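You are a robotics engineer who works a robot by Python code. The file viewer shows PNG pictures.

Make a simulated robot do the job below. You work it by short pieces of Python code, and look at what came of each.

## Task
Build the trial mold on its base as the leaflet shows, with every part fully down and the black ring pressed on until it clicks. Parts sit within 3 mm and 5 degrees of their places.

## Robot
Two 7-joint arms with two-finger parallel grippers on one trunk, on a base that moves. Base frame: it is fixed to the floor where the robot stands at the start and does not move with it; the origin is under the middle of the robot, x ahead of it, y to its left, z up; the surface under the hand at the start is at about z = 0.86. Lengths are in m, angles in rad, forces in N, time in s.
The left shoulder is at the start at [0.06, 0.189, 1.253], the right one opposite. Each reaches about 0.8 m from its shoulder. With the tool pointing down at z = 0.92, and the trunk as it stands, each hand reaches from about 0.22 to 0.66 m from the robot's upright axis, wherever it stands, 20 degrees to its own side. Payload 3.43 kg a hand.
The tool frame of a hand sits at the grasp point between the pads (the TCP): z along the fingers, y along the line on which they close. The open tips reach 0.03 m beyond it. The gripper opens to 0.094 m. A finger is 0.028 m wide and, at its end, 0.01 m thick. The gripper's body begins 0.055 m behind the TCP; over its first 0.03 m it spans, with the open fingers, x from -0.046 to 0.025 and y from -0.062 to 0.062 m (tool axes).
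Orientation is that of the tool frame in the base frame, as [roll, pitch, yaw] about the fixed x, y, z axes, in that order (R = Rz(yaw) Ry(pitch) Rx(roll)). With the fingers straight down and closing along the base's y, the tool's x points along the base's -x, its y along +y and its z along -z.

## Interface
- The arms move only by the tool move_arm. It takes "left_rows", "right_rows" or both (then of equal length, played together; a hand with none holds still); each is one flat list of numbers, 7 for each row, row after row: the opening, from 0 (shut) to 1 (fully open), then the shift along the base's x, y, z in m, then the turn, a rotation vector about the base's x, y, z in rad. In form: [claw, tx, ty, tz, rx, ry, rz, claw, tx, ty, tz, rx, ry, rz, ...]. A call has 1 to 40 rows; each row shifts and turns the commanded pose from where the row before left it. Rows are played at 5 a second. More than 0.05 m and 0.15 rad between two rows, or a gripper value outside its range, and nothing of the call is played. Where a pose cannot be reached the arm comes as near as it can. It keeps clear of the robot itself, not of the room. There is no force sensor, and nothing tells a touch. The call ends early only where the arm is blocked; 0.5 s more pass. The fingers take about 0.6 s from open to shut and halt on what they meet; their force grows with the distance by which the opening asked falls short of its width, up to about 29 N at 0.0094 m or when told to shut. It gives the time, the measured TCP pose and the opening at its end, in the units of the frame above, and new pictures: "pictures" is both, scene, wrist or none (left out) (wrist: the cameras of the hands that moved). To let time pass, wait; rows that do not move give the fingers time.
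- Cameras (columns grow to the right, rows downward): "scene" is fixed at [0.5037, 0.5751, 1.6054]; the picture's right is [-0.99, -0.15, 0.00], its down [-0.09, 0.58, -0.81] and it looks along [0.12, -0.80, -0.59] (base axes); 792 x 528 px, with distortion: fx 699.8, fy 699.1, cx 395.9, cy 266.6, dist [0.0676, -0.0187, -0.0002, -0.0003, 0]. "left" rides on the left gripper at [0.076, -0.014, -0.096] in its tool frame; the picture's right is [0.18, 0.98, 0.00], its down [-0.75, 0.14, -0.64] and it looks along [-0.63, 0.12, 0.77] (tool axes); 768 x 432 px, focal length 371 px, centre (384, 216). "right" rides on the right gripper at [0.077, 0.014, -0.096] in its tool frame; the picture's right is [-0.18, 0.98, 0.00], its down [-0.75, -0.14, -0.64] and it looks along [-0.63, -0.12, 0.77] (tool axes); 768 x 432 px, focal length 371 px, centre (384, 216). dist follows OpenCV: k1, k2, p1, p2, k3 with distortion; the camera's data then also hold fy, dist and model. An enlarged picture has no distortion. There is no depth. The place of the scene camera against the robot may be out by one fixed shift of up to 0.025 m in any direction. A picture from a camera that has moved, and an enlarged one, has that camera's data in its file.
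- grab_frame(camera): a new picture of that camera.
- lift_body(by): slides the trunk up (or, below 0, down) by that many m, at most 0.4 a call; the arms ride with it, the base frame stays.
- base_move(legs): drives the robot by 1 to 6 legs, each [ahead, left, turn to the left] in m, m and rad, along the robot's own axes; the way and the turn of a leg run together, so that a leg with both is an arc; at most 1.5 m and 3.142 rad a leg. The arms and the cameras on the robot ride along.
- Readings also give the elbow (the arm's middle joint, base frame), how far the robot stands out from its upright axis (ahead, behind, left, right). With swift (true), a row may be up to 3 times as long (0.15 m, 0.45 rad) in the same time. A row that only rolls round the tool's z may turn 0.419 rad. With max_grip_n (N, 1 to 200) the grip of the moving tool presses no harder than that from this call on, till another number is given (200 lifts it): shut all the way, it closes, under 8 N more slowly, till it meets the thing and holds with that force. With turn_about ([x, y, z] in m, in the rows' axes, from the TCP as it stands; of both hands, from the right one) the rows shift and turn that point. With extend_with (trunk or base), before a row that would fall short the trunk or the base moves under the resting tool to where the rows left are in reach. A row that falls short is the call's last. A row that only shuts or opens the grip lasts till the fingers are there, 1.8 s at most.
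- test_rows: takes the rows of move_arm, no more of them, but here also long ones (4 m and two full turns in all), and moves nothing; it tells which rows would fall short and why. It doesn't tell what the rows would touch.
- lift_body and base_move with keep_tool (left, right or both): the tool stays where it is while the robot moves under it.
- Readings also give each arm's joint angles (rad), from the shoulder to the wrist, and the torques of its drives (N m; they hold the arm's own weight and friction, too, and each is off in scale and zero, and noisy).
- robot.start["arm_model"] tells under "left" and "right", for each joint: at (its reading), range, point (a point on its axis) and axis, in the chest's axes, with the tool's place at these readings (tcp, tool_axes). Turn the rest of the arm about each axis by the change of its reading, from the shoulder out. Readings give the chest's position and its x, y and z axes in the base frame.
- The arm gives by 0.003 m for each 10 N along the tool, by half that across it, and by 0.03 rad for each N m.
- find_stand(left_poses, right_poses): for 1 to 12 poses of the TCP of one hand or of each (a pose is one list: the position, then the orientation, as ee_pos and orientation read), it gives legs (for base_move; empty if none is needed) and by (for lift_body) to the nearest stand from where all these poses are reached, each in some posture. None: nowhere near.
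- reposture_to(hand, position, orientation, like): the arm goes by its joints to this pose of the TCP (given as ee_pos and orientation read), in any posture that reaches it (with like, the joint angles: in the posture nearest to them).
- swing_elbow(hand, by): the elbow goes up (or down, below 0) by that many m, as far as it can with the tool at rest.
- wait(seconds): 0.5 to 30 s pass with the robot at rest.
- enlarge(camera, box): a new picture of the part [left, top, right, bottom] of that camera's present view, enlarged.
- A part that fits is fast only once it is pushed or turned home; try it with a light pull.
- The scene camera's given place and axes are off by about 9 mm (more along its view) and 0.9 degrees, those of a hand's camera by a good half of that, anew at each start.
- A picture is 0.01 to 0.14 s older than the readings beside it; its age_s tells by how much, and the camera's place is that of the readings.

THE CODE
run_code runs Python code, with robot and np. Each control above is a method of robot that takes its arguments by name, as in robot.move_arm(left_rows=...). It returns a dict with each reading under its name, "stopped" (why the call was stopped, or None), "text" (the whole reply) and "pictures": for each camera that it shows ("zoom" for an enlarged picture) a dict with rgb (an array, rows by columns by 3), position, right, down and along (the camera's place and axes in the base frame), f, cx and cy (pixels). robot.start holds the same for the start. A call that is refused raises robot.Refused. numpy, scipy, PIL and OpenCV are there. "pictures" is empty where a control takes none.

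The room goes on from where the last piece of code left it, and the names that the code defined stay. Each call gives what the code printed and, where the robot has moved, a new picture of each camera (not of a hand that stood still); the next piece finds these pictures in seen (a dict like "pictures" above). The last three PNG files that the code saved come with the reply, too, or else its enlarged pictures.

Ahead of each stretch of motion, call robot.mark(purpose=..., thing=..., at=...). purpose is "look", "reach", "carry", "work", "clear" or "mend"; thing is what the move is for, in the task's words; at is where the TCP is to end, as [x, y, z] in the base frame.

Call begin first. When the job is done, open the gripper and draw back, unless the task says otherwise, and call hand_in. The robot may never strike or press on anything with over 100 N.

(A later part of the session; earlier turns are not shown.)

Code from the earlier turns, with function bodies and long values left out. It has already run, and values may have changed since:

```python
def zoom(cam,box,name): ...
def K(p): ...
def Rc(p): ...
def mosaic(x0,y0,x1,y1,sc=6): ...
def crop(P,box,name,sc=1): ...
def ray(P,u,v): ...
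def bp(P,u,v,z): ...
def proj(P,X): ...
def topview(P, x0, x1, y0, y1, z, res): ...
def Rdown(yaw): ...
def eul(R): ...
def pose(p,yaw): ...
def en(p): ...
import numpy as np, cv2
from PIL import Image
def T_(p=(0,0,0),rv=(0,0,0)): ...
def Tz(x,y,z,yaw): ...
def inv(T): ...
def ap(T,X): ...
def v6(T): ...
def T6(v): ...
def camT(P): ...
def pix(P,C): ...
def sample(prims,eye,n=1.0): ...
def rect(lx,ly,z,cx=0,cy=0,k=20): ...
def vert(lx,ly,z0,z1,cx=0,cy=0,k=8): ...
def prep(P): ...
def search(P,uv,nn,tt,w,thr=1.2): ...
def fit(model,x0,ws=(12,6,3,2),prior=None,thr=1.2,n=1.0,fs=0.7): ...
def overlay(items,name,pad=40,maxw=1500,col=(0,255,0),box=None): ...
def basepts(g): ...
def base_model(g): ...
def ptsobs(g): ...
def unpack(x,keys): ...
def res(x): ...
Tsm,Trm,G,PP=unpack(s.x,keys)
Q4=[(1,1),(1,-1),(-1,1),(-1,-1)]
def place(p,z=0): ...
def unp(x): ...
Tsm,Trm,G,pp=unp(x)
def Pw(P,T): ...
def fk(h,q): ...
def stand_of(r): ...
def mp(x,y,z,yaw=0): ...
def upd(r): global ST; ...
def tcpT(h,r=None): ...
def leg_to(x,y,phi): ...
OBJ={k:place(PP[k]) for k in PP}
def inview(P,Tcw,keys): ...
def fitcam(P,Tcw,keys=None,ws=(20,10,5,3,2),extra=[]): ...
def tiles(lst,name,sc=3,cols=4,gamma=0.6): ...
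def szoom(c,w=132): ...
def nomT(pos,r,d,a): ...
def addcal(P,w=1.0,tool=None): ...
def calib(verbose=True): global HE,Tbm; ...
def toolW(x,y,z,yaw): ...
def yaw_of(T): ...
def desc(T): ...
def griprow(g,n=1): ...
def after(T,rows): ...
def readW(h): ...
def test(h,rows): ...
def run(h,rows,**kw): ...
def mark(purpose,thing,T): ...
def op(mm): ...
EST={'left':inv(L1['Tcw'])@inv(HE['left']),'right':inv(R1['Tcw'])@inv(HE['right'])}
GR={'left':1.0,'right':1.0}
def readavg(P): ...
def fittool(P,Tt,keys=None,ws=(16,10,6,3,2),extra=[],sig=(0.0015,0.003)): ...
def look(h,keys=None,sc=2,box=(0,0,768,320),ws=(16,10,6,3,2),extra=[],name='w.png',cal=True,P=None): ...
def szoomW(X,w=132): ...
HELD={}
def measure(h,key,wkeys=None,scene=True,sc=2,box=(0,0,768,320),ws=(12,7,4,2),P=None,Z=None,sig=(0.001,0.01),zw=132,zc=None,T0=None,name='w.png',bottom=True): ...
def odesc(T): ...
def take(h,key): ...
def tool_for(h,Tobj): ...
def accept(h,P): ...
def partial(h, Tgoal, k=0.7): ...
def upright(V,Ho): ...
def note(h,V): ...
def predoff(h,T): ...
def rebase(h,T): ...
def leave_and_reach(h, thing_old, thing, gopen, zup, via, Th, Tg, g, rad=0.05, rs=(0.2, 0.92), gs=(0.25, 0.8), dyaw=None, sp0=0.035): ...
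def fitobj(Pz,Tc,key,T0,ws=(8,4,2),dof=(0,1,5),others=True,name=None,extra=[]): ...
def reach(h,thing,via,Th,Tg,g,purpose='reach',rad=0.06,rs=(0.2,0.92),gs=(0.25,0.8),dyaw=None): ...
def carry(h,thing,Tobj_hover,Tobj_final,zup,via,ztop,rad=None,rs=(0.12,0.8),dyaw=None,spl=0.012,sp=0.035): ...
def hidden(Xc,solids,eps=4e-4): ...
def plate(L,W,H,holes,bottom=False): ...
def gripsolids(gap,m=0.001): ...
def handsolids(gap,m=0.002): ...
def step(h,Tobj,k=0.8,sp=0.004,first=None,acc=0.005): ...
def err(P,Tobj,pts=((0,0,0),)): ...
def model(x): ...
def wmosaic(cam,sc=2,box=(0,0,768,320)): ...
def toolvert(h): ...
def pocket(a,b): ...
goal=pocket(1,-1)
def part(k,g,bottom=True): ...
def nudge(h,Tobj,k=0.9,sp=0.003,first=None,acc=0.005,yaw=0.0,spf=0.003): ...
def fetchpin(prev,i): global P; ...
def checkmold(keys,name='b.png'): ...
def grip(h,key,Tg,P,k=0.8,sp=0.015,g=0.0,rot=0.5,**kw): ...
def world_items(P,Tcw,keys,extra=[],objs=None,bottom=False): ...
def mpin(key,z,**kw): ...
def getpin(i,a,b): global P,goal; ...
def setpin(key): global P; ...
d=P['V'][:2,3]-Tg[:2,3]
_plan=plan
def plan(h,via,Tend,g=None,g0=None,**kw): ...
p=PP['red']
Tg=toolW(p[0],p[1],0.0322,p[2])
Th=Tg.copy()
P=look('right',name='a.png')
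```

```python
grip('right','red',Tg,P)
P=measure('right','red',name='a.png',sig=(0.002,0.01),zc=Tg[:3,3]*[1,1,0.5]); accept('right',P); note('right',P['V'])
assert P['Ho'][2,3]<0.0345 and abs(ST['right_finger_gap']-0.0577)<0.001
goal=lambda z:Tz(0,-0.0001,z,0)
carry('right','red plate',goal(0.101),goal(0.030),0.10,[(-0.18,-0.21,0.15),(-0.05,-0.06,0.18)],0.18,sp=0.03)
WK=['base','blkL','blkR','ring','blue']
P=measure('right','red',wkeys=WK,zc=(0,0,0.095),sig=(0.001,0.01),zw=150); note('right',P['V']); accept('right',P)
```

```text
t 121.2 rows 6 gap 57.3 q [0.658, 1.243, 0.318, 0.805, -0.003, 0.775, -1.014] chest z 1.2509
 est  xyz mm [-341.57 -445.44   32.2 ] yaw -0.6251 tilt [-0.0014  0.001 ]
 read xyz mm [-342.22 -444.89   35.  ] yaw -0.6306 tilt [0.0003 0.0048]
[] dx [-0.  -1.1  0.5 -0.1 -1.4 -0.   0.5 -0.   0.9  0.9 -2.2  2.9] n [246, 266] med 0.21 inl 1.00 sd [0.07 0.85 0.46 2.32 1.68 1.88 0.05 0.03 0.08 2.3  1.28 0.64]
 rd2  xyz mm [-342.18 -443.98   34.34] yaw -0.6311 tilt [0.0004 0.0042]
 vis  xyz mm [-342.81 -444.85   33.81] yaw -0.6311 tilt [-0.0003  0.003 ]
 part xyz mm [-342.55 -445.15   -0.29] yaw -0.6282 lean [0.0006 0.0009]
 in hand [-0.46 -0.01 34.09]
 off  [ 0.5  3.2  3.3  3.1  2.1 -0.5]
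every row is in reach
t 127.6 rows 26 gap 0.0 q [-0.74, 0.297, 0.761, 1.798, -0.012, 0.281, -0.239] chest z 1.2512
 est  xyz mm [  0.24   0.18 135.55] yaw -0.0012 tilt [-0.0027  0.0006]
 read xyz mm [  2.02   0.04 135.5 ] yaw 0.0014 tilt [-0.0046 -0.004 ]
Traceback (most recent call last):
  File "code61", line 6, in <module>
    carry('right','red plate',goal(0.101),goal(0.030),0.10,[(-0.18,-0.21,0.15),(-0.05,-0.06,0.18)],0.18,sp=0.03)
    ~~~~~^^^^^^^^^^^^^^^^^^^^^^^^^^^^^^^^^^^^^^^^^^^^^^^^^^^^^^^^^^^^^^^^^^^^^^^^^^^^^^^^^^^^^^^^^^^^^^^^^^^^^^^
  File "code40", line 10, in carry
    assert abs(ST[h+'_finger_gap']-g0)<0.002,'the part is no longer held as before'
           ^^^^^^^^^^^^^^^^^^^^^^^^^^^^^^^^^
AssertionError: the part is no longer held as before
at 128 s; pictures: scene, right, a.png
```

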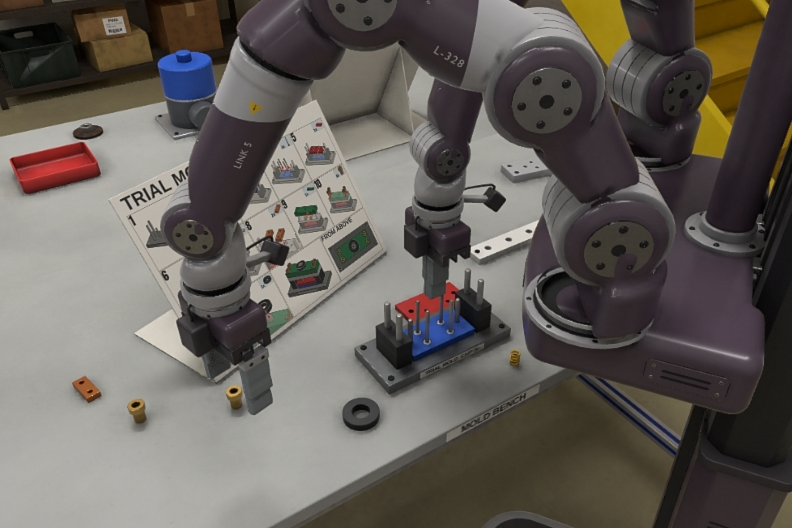

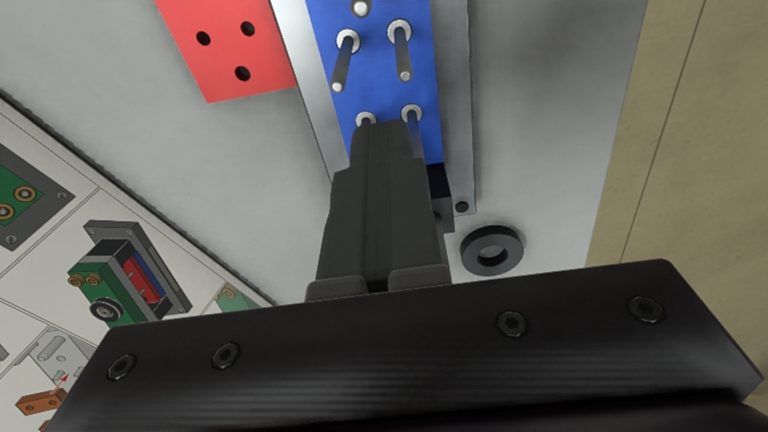

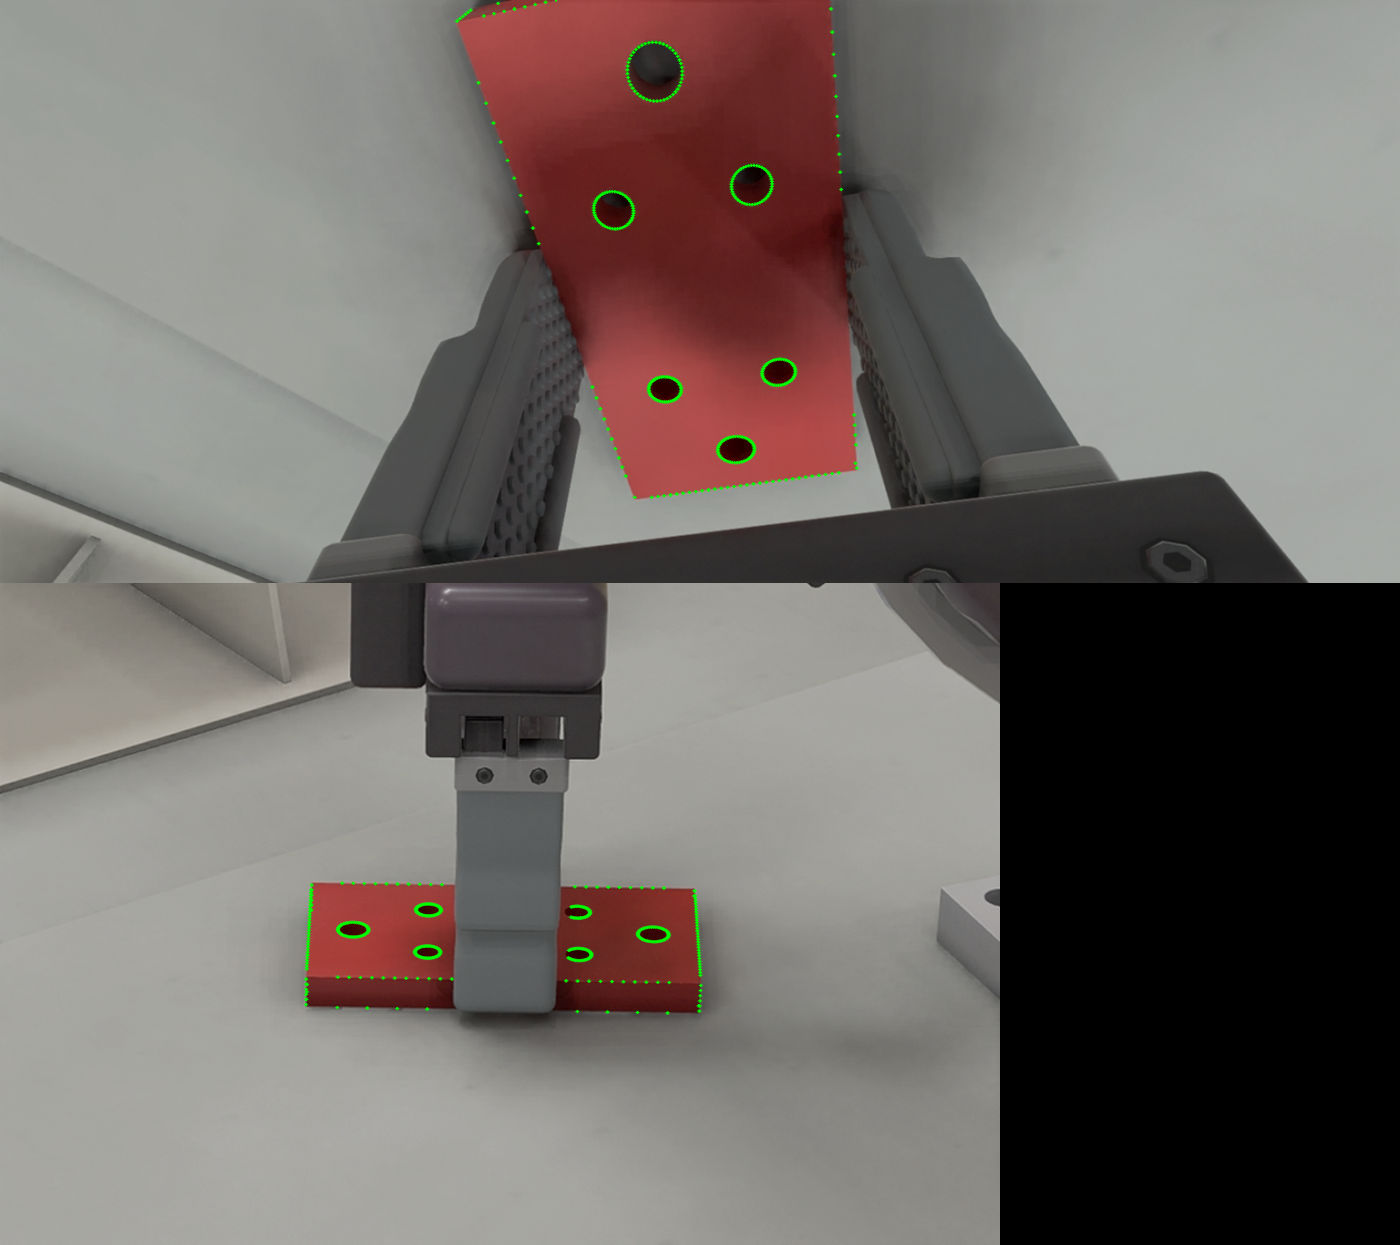

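```python
HELD.pop('right')
Pd=wmosaic('right',2); Z=szoomW((-0.03,-0.07,0.02),150)
Image.fromarray(Pd['rgb']).save('a.png'); Image.fromarray(cv2.resize(Z['rgb'],None,fx=2,fy=2,interpolation=cv2.INTER_CUBIC)).save('b.png')
```

```text
at 128 s; pictures: a.png, b.png
```

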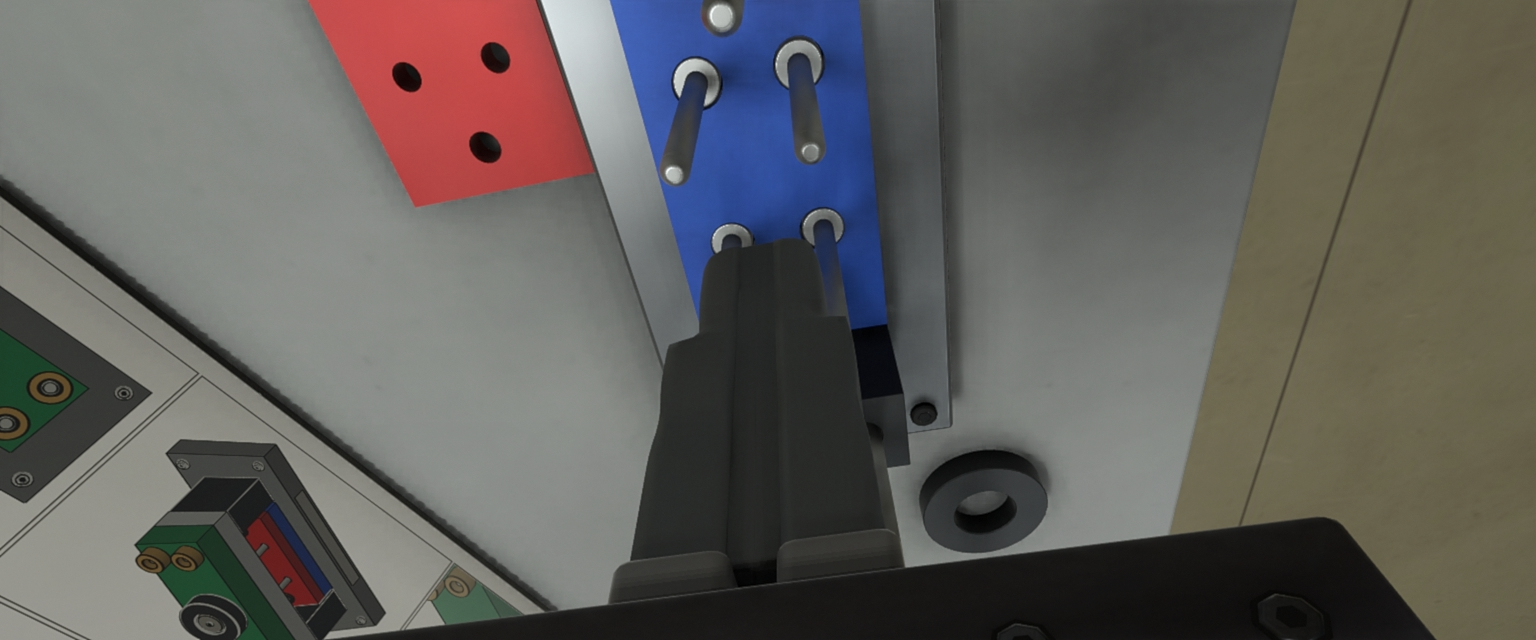

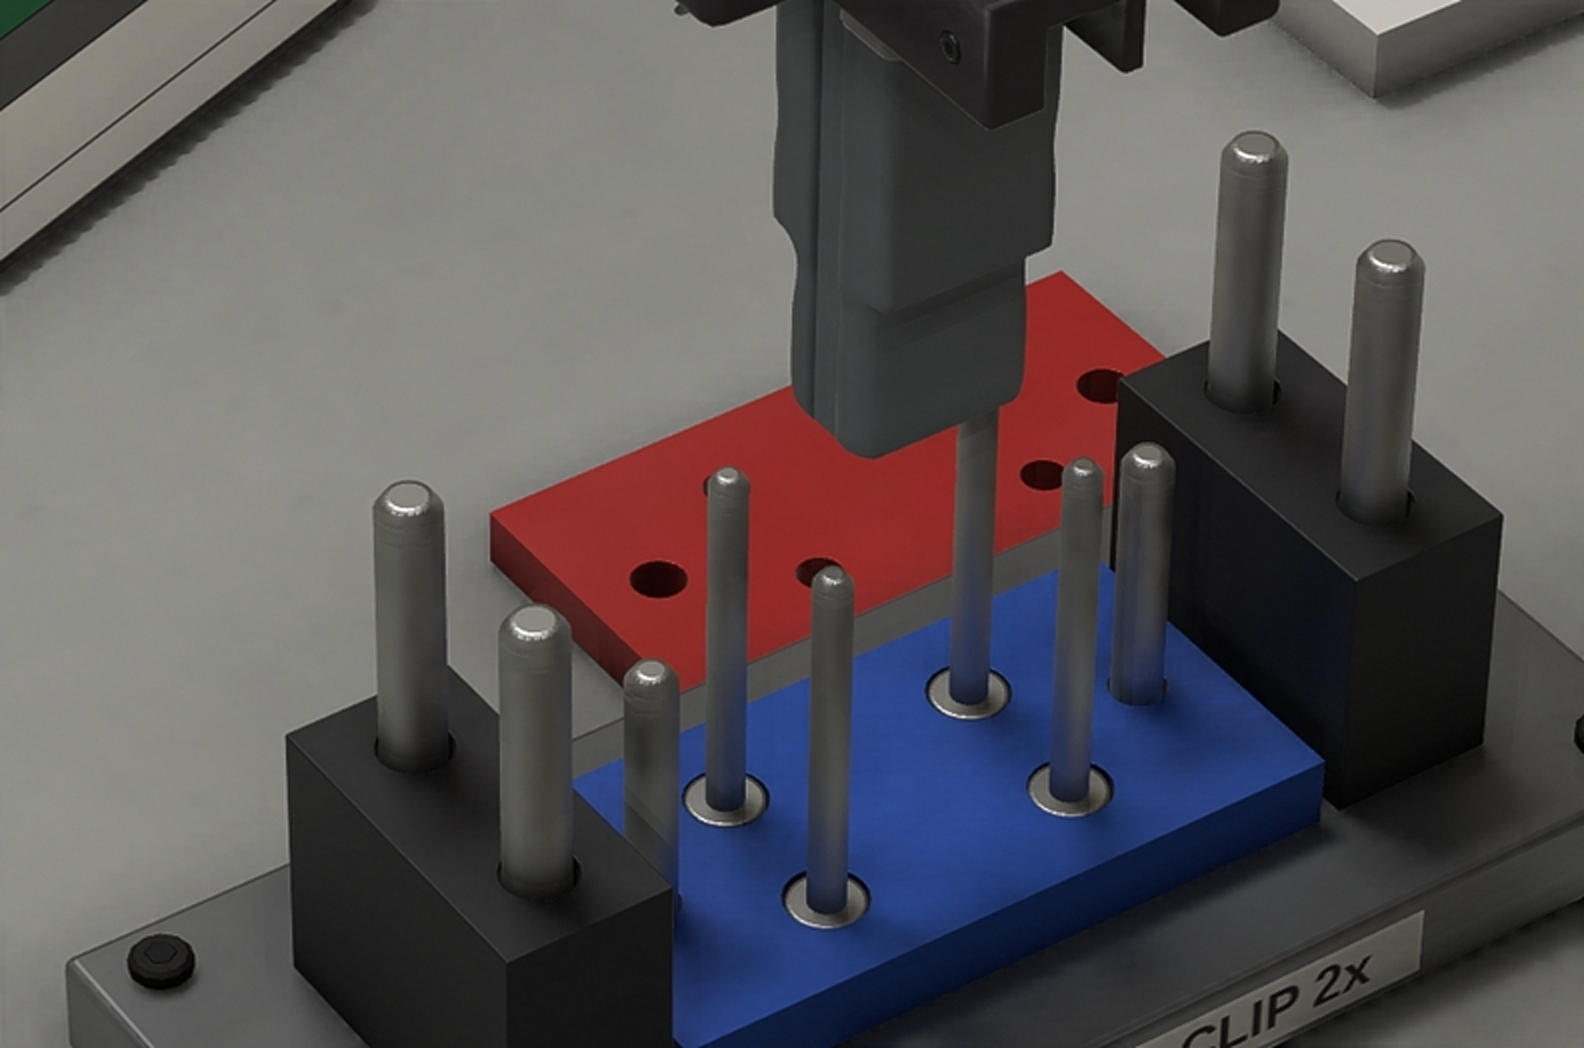

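```python
Zw=Pw(Z,Tsm); a=bp(Zw,491/2,513/2,0.01); b=bp(Zw,1061/2,271/2,0.01); print(a,b,np.linalg.norm(a-b))
yw=np.arctan2((a-b)[1],(a-b)[0]); c=(a+b)/2+0.029*np.array([-np.sin(yw),np.cos(yw),0])
OBJ['red']=fitobj(Z,Tsm,'red',Tz(c[0],c[1],0,yw),name='a.png')
fitobj(Z,Tsm,'red',OBJ['red'],dof=(0,1,2,3,4,5))
print(ap(OBJ['red'],[(a*.057,b*.029,0) for a,b in Q4]))
P=look('right',P=Pd,keys=WK+['red'] if 'WK' in dir() else ['base','blkL','blkR','ring','blue','red']); note('right',P['V']); accept('right',P)
```

```text
[ 0.0013 -0.1089  0.01  ] [-0.1122 -0.1097  0.01  ] 0.1135202137032851
red xyz mm [-55.65 -80.8    0.  ] yaw 0.0060 lean [0. 0.] n 168 med 0.18 inl 0.97 sd [0.04 0.06 1.56]
red xyz mm [-57.06 -82.71  -1.92] yaw 0.0036 lean [ 0.0023 -0.0017] n 166 med 0.13 inl 0.98 sd [0.98 1.33 1.31 3.68 2.52 2.77]
[[ 0.0012 -0.0515  0.    ]
 [ 0.0015 -0.1095  0.    ]
 [-0.1128 -0.0521  0.    ]
 [-0.1125 -0.1101  0.    ]]
['base', 'blkL', 'ring', 'blue', 'red'] dx [ 0.3  0.2  0.8 -1.5 -1.4 -2.7] n 324 med 0.36 inl 0.93 sd [0.09 0.09 0.13 0.78 0.78 0.38]
 rd2  xyz mm [  1.37   1.05 135.8 ] yaw 0.0000 tilt [-0.0041 -0.003 ]
 vis  xyz mm [  1.03   1.21 134.98] yaw 0.0027 tilt [-0.0026 -0.0044]
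 off  [ 1.3  4.2  2.8  1.3 -1.4  3.5]
at 128 s; pictures: a.png, w.png
```

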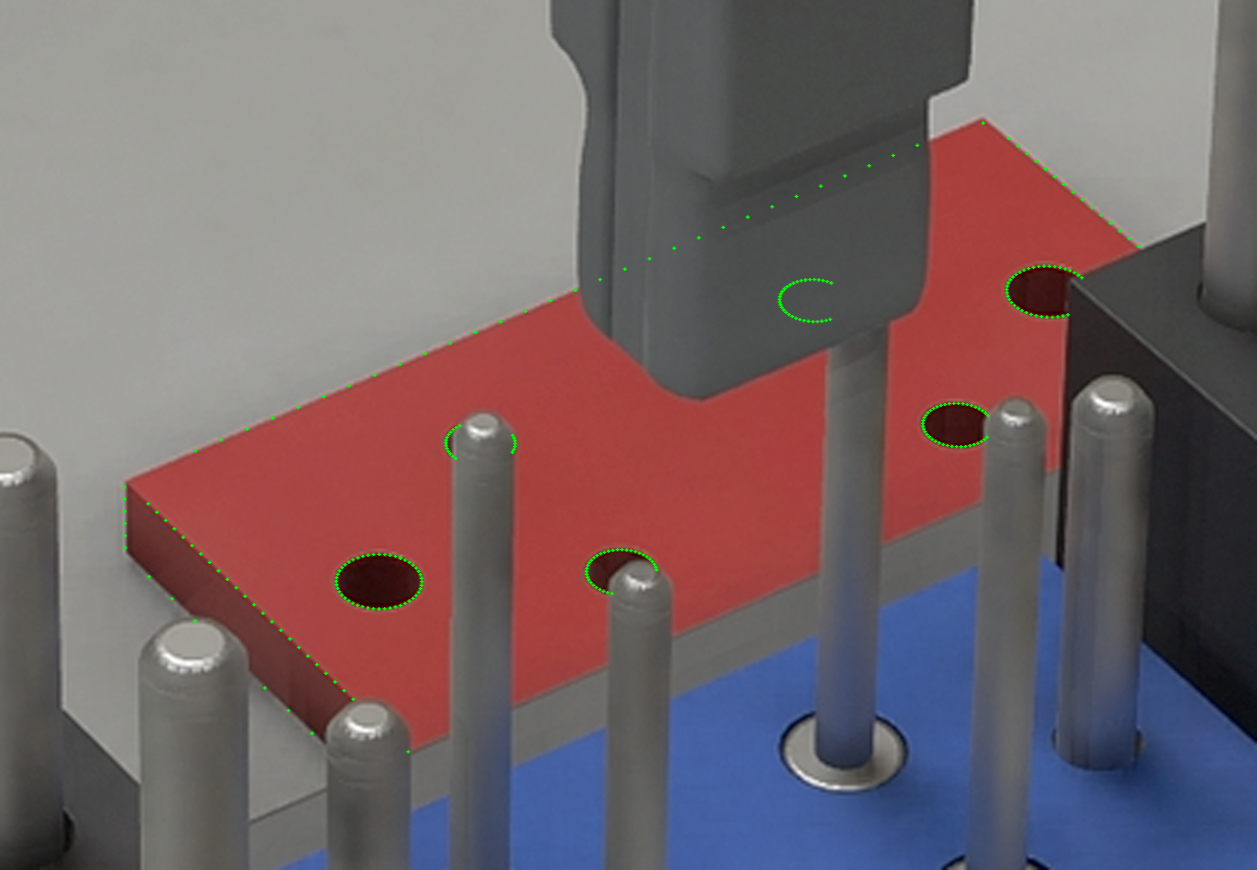

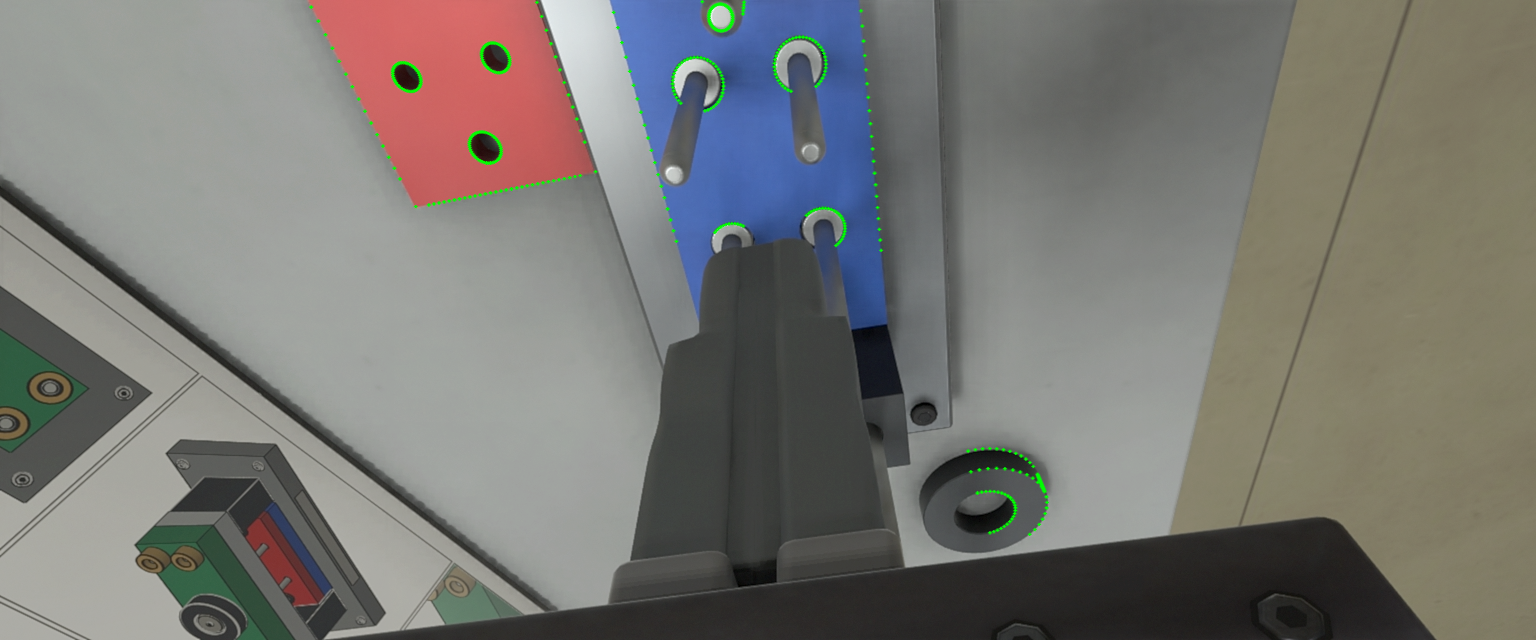

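```python
Th=toolW(-0.0556,-0.092,0.047,0); Tg=toolW(-0.0556,-0.092,0.04,0)
reach('right','red plate',[(-0.012,-0.045,0.137),(-0.0556,-0.092,0.115)],Th,Tg,0.0,purpose='mend',rad=[0.02,0.03])
P=look('right',keys=['base','blkL','blkR','blue','red']); note('right',P['V']); accept('right',P)
```

```text
every row is in reach
t 129.7 rows 8 gap 0.0 q [-0.386, 0.536, 0.871, 1.663, -0.021, 0.068, -0.583] chest z 1.2512
 est  xyz mm [-54.3  -90.52  47.15] yaw 0.0047 tilt [-0.0036 -0.0038]
 read xyz mm [-55.48 -90.77  46.9 ] yaw 0.0014 tilt [-0.0046 -0.004 ]
['base', 'blkL', 'blkR', 'blue', 'red'] dx [-0.9 -0.1  0.1  0.1  1.9  1. ] n 263 med 0.53 inl 0.89 sd [0.05 0.03 0.05 0.68 0.82 0.56]
 rd2  xyz mm [-56.43 -90.56  47.29] yaw 0.0007 tilt [-0.0032 -0.0029]
 vis  xyz mm [-55.55 -90.67  47.22] yaw -0.0002 tilt [-0.0033 -0.001 ]
 off  [ 0.1  4.1  2.8  1.6  1.3 -1.5]
at 130 s; pictures: scene, right, w.png
```

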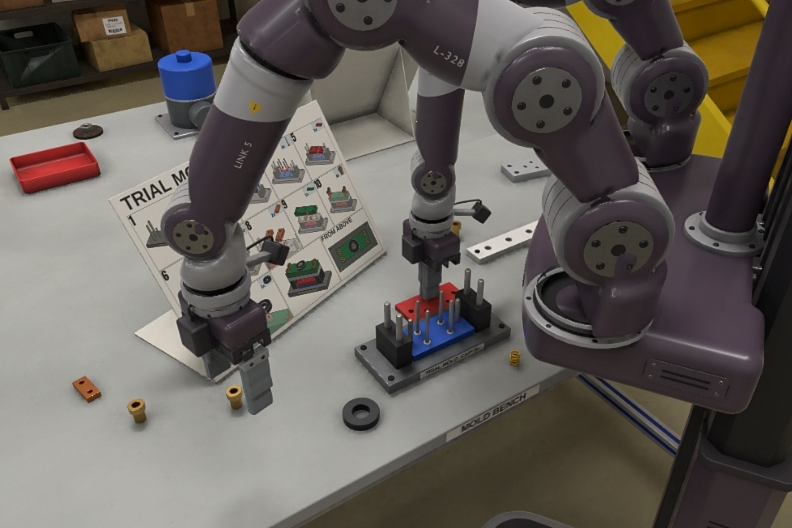

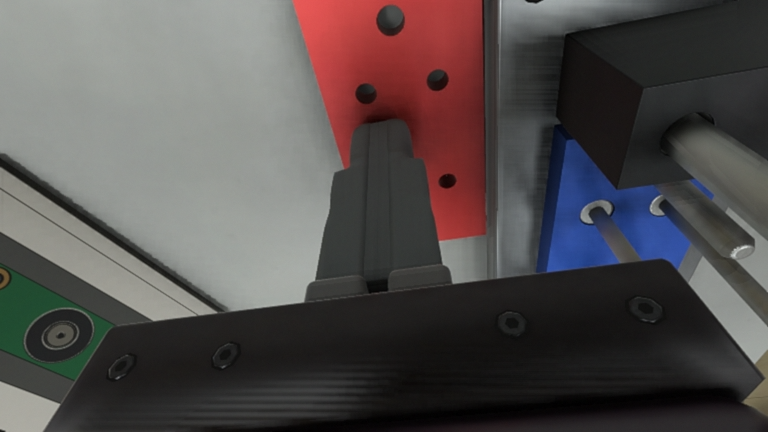

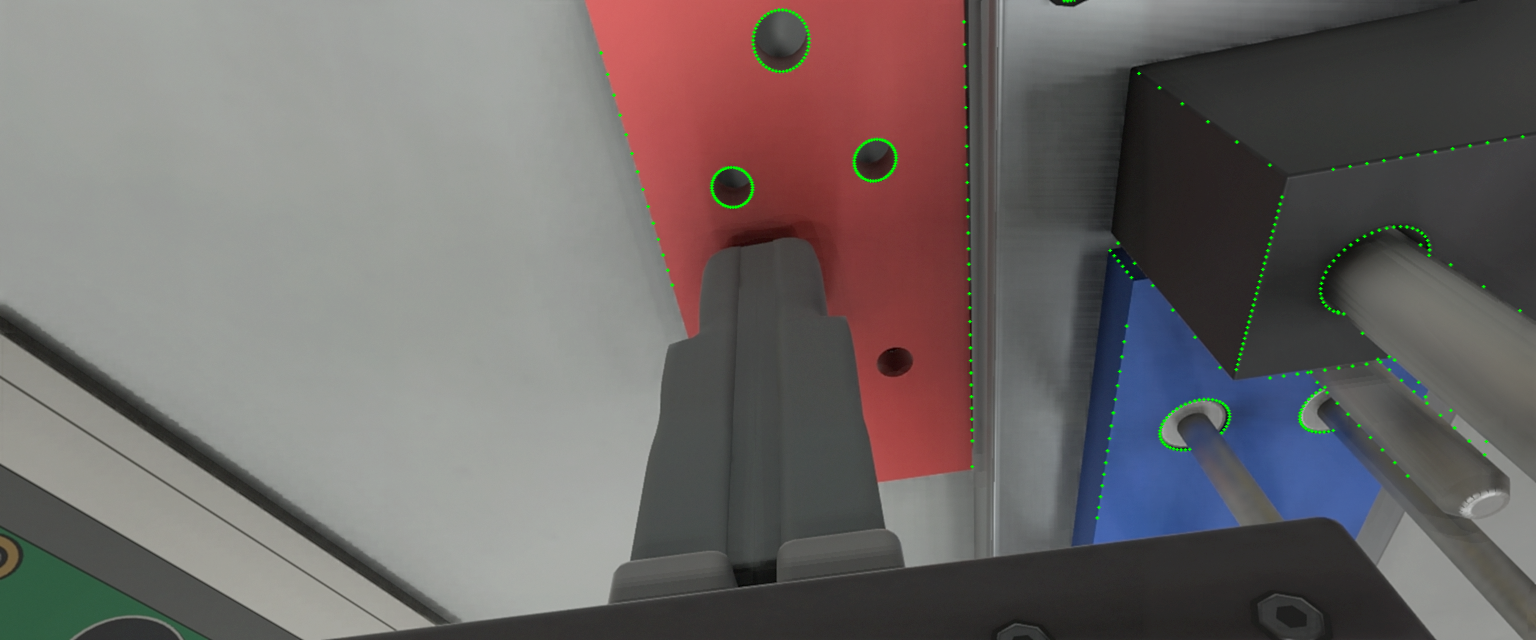

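```python
E=EST['right']; Te=E.copy(); Te[2,3]=0.0375; Te[1,3]-=0.033
mark('mend','red plate',Te)
run('right',plan('right',[(E[0,3],E[1,3],0.0375)],Te,speeds=[0.004,0.006],rad=0.001,acc=0.004))
print(ST['right_joint torques'])
Z=szoomW((-0.04,-0.10,0.02),150); Image.fromarray(Z['rgb']).save('b.png')
```

```text
t 132.0 rows 9 gap 0.0 q [-0.297, 0.602, 0.831, 1.59, 0.005, 0.117, -0.698] chest z 1.2512
 est  xyz mm [ -55.55 -123.67   37.5 ] yaw -0.0002 tilt [-0.0033 -0.001 ]
 read xyz mm [ -56.46 -123.84   41.6 ] yaw -0.0006 tilt [ 0.0006 -0.    ]
[0.99, -13.99, -6.27, -0.95, -0.07, -0.5, -0.13]
at 132 s; pictures: scene, right, b.png
```

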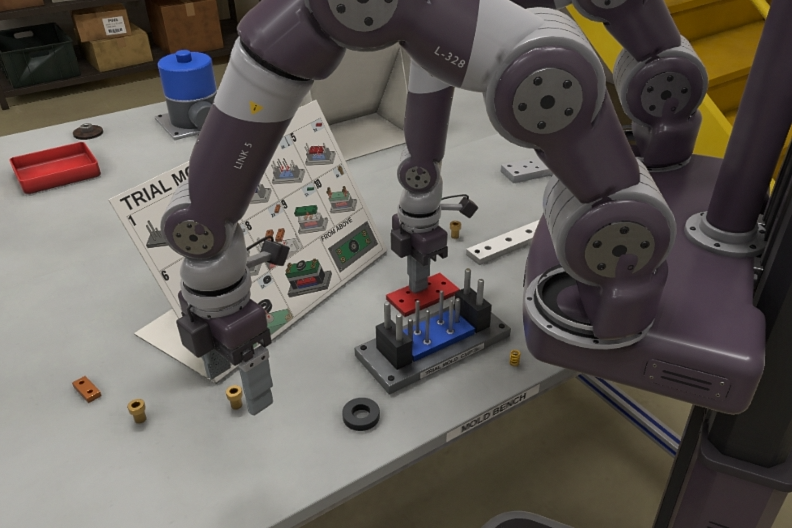

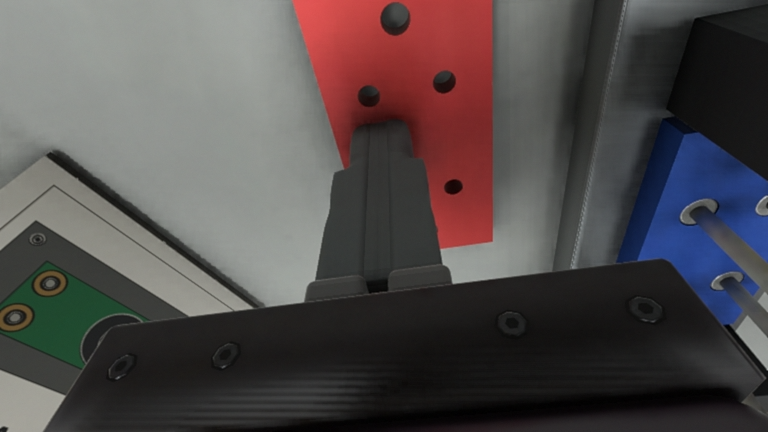

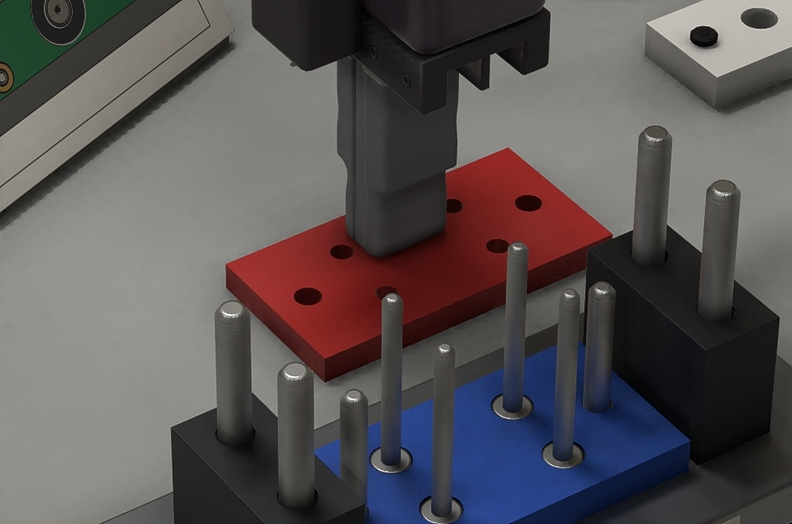

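```python
T0=OBJ['red'].copy(); T0[1,3]-=0.032
OBJ['red']=fitobj(Z,Tsm,'red',T0,ws=(10,6,3,2))
P=look('right',keys=['base','blkR','blue','red'],cal=False)
```

```text
red xyz mm [ -57.42 -111.91    0.  ] yaw 0.0067 lean [0. 0.] n 274 med 0.16 inl 0.97 sd [0.04 0.04 1.17]
['base', 'blkR', 'blue', 'red'] dx [-1.5 -0.3  1.1  0.2  0.9 -0.5] n 181 med 0.71 inl 0.95 sd [0.07 0.04 0.13 1.3  1.72 0.59]
 rd2  xyz mm [ -57.08 -123.15   40.94] yaw 0.0005 tilt [ 0.0003 -0.0005]
 vis  xyz mm [ -55.58 -123.48   39.86] yaw 0.0009 tilt [0.0001 0.0004]
at 132 s; pictures: w.png
```

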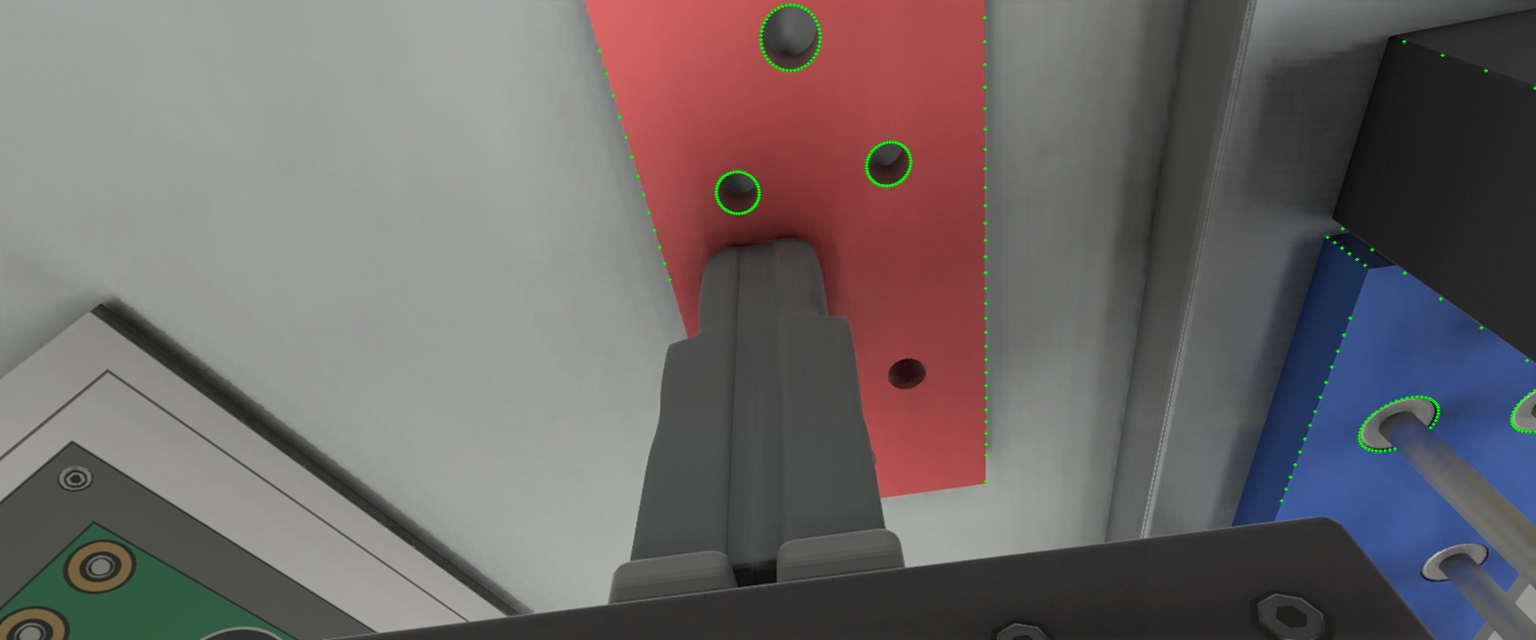

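```python
T=OBJ['red']; p=[T[0,3],T[1,3],np.arctan2(T[1,0],T[0,0])]
Tg=toolW(p[0],p[1],0.0307,p[2]); Th=Tg.copy(); Th[2,3]=0.052
E=EST['right']; mark('mend','red plate',Tg)
rows=plan('right',[(E[0,3],E[1,3],0.054)],Th,speeds=[0.008,0.005],rad=0.005,acc=0.006); rows[2:,0]=op(74); print(len(rows))
run('right',rows)
P=look('right',keys=['base','blkR','blue','red'],name='a.png'); note('right',P['V']); assert ST['right_finger_gap']>0.07
def lower(h,Tg,P,keys,k=0.8,sp=0.008,name='w.png',tol=0.0008):
    accept(h,P); Te=partial(h,Tg,k); Te[:3,:3]=partial(h,Tg,0.5)[:3,:3]; e=Te[:3,3]; z0=EST[h][2,3]
    run(h,plan(h,[(e[0],e[1],z0-0.3*(z0-e[2]))],Te,speeds=[sp,sp],rad=0.006,rs=(0,0.6),acc=0.005))
    P=look(h,keys=keys,name=name); note(h,P['V']); accept(h,P); return P
P=lower('right',Tg,P,['base','blkR','blue','red'])
```

```text
5
t 133.3 rows 5 gap 74.0 q [-0.321, 0.545, 0.84, 1.642, -0.012, 0.112, -0.665] chest z 1.2512
 est  xyz mm [ -57.42 -111.91   52.  ] yaw 0.0067 tilt [-0.  0.]
 read xyz mm [ -57.07 -113.82   51.9 ] yaw 0.0084 tilt [-0.0016 -0.    ]
['base', 'blkR', 'blue', 'red'] dx [-0.8  0.1  0.1 -0.8  0.3  0.8] n 328 med 0.37 inl 0.96 sd [0.04 0.03 0.04 0.61 0.7  0.48]
 rd2  xyz mm [ -57.85 -113.62   52.03] yaw 0.0089 tilt [-0.0024  0.0006]
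 vis  xyz mm [ -57.09 -113.55   51.91] yaw 0.0081 tilt [-0.0016  0.0009]
 off  [ 0.4  2.4  2.7 -0.   2.3 -0.1]
t 134.4 rows 4 gap 74.0 q [-0.325, 0.614, 0.855, 1.595, -0.012, 0.075, -0.661] chest z 1.2518
 est  xyz mm [ -57.35 -112.24   30.7 ] yaw 0.0074 tilt [-0.0008  0.0004]
 read xyz mm [ -59.   -113.44   30.5 ] yaw 0.0074 tilt [-0.0016 -0.002 ]
['base', 'blkR', 'blue', 'red'] dx [-1.   0.1  0.7  0.8 -0.4 -0.9] n 287 med 0.41 inl 0.97 sd [0.03 0.03 0.05 1.01 0.83 0.5 ]
 rd2  xyz mm [ -59.15 -111.7    30.79] yaw 0.0079 tilt [-0.0008 -0.0002]
 vis  xyz mm [ -58.15 -111.6    30.12] yaw 0.0089 tilt [-0.0016 -0.0006]
 off  [-0.4  3.1  2.2 -0.8  1.2  1.4]
at 134 s; pictures: scene, right, a.png, w.png
```

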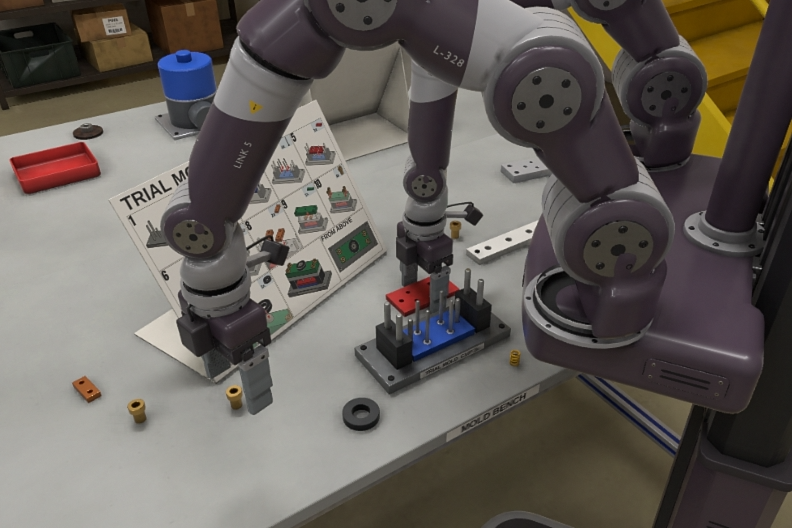

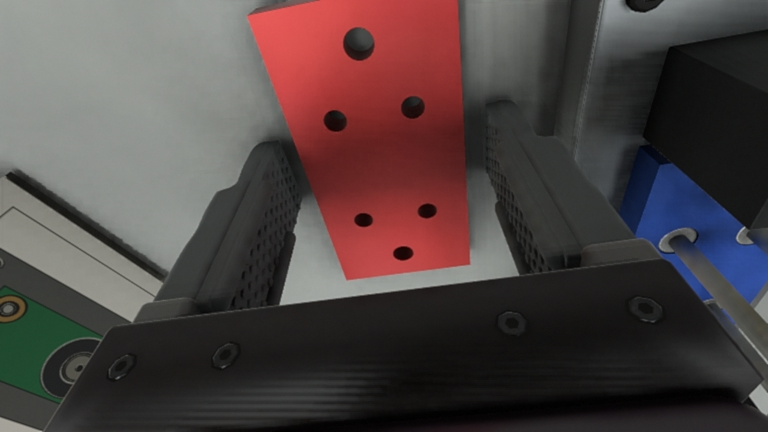

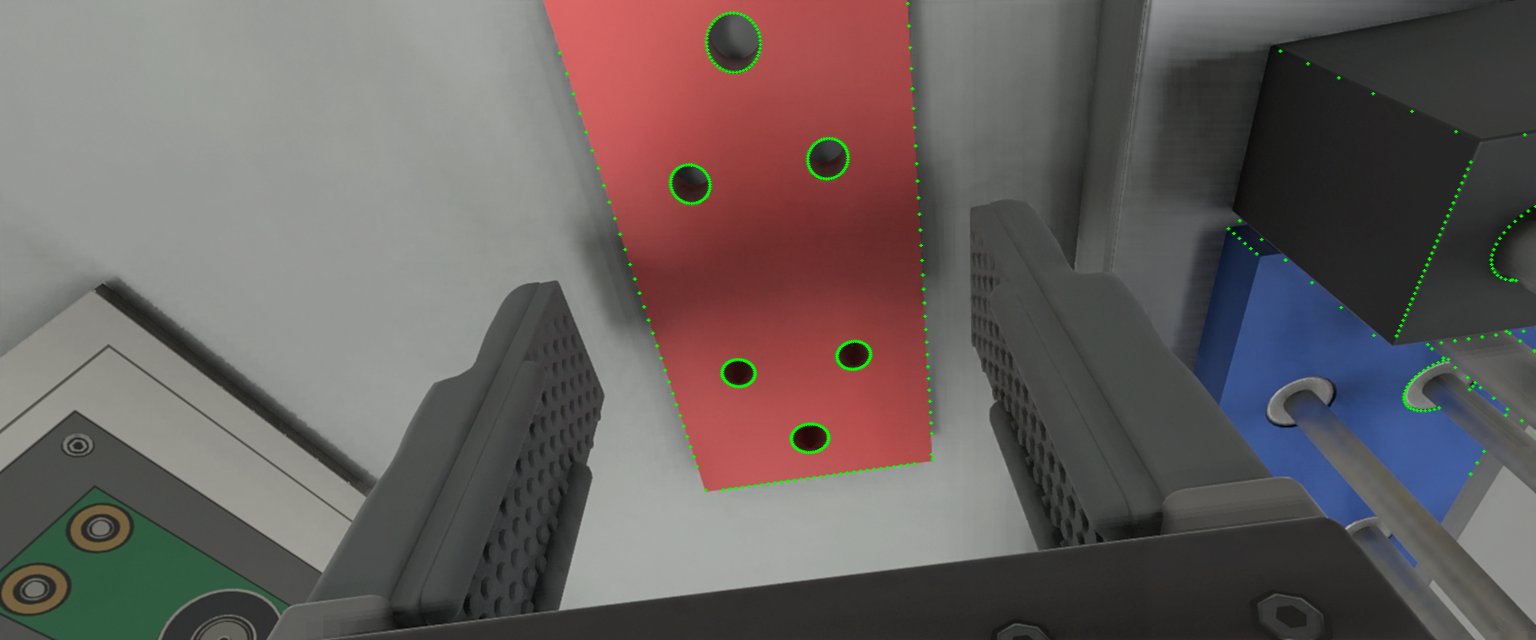

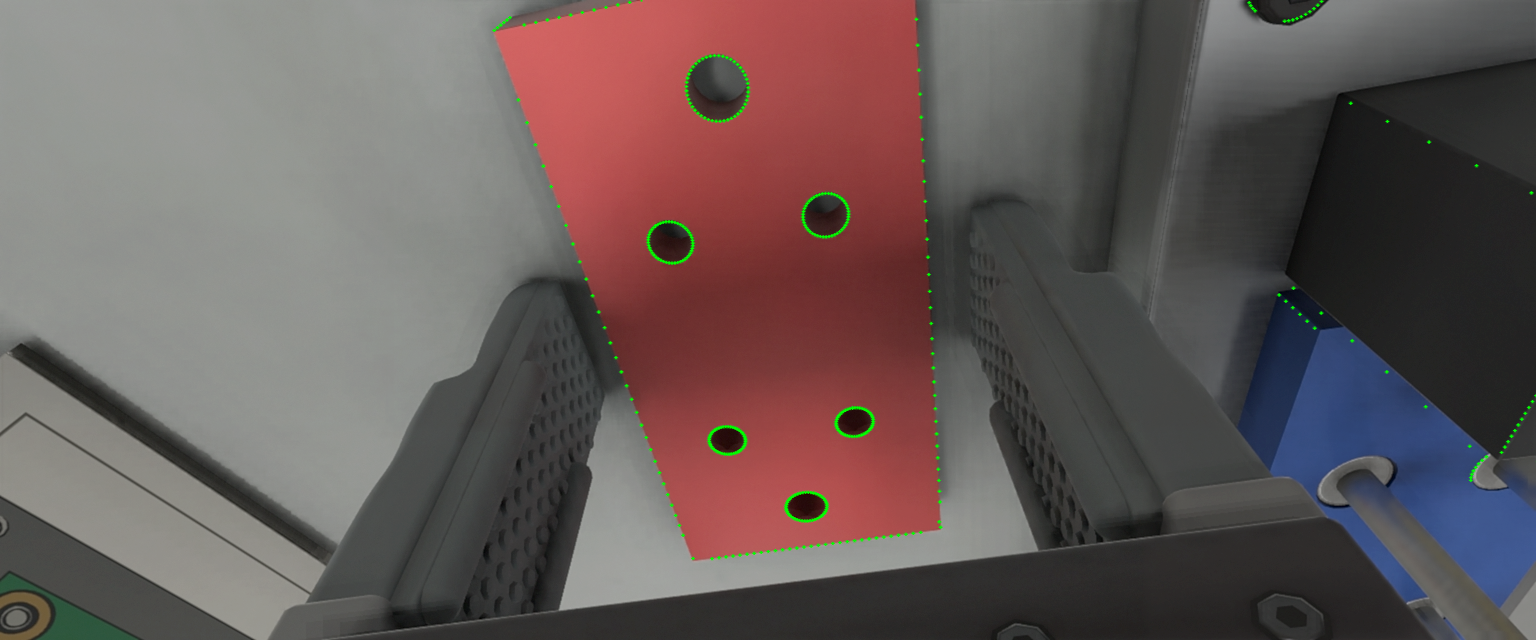

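```python
run('right',griprow(0)); take('right','red')
P=measure('right','red',wkeys=['base','blkR','blue'],name='a.png',sig=(0.001,0.005),zc=(p[0],p[1],0.02)); accept('right',P)
goal=lambda z:Tz(0,-0.0001,z,0); WK=['base','blkL','blkR','ring','blue']
Th=tool_for('right',goal(0.1005)); e=EST['right'][:3,3]
rows=plan('right',[(e[0],e[1],0.06),(0,-0.105,0.135),(0,-0.02,0.137)],Th,rad=[0.02,0.03,0.01],speeds=[0.012,0.022,0.022,0.008],acc=0.006)
print(test('right',rows)); mark('carry','red plate',tool_for('right',goal(0.03))); run('right',rows)
assert ST['right_finger_gap']>0.055
P=measure('right','red',wkeys=WK,zc=(0,0,0.095),sig=(0.001,0.01),zw=150); note('right',P['V']); accept('right',P)
```

```text
t 135.3 rows 1 gap 57.6 q [-0.325, 0.614, 0.853, 1.593, -0.01, 0.08, -0.663] chest z 1.2518
 est  xyz mm [ -58.15 -111.6    30.12] yaw 0.0089 tilt [-0.0016 -0.0006]
 read xyz mm [ -58.72 -113.42   30.6 ] yaw 0.0094 tilt [0.0006 0.001 ]
['base', 'blkR', 'blue'] dx [-1.   0.8 -0.1 -0.4  0.1 -0.5 -0.2  0.3 -0.2 -1.7 -2.1  3.5] n [6, 9, 37, 248, 160] med 0.30 inl 0.97 sd [0.07 0.08 0.06 1.21 1.38 0.84 0.04 0.03 0.07 1.98 1.15 0.59]
 rd2  xyz mm [ -58.63 -112.51   30.3 ] yaw 0.0080 tilt [0.0007 0.0018]
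 vis  xyz mm [ -57.68 -111.74   30.38] yaw 0.0085 tilt [0.0011 0.002 ]
 part xyz mm [ -57.28 -111.72    0.04] yaw 0.0098 lean [ 0.0004 -0.001 ]
 in hand [-0.46 -0.02 30.33]
every row is in reach
t 138.5 rows 14 gap 57.6 q [-0.73, 0.311, 0.761, 1.801, 0.0, 0.267, -0.262] chest z 1.252
 est  xyz mm [ -0.41  -0.09 130.83] yaw -0.0013 tilt [0.0001 0.0015]
 read xyz mm [ -2.23  -1.14 130.8 ] yaw 0.0014 tilt [-0.0006  0.002 ]
['base', 'blkL', 'ring', 'blue'] dx [-1.5 -0.4 -0.  -3.4  1.2  0.8  0.1 -0.  -0.1 -1.9 -1.9 -0.2] n [4, 0, 14, 10, 248, 166] med 0.31 inl 0.97 sd [0.12 0.17 0.17 1.48 1.35 1.04 0.04 0.03 0.07 2.03 1.18 0.6 ]
 rd2  xyz mm [ -2.86  -0.57 130.65] yaw 0.0012 tilt [-0.0004  0.0018]
 vis  xyz mm [ -1.38  -0.99 130.65] yaw 0.0004 tilt [0.003 0.003]
 part xyz mm [ -0.96  -0.95 100.25] yaw 0.0016 lean [-0.0004 -0.001 ]
 in hand [-0.51 -0.05 30.39]
 off  [-0.9  2.   2.2  4.8  5.3  2.8]
at 139 s; pictures: scene, right, a.png, w.png
```

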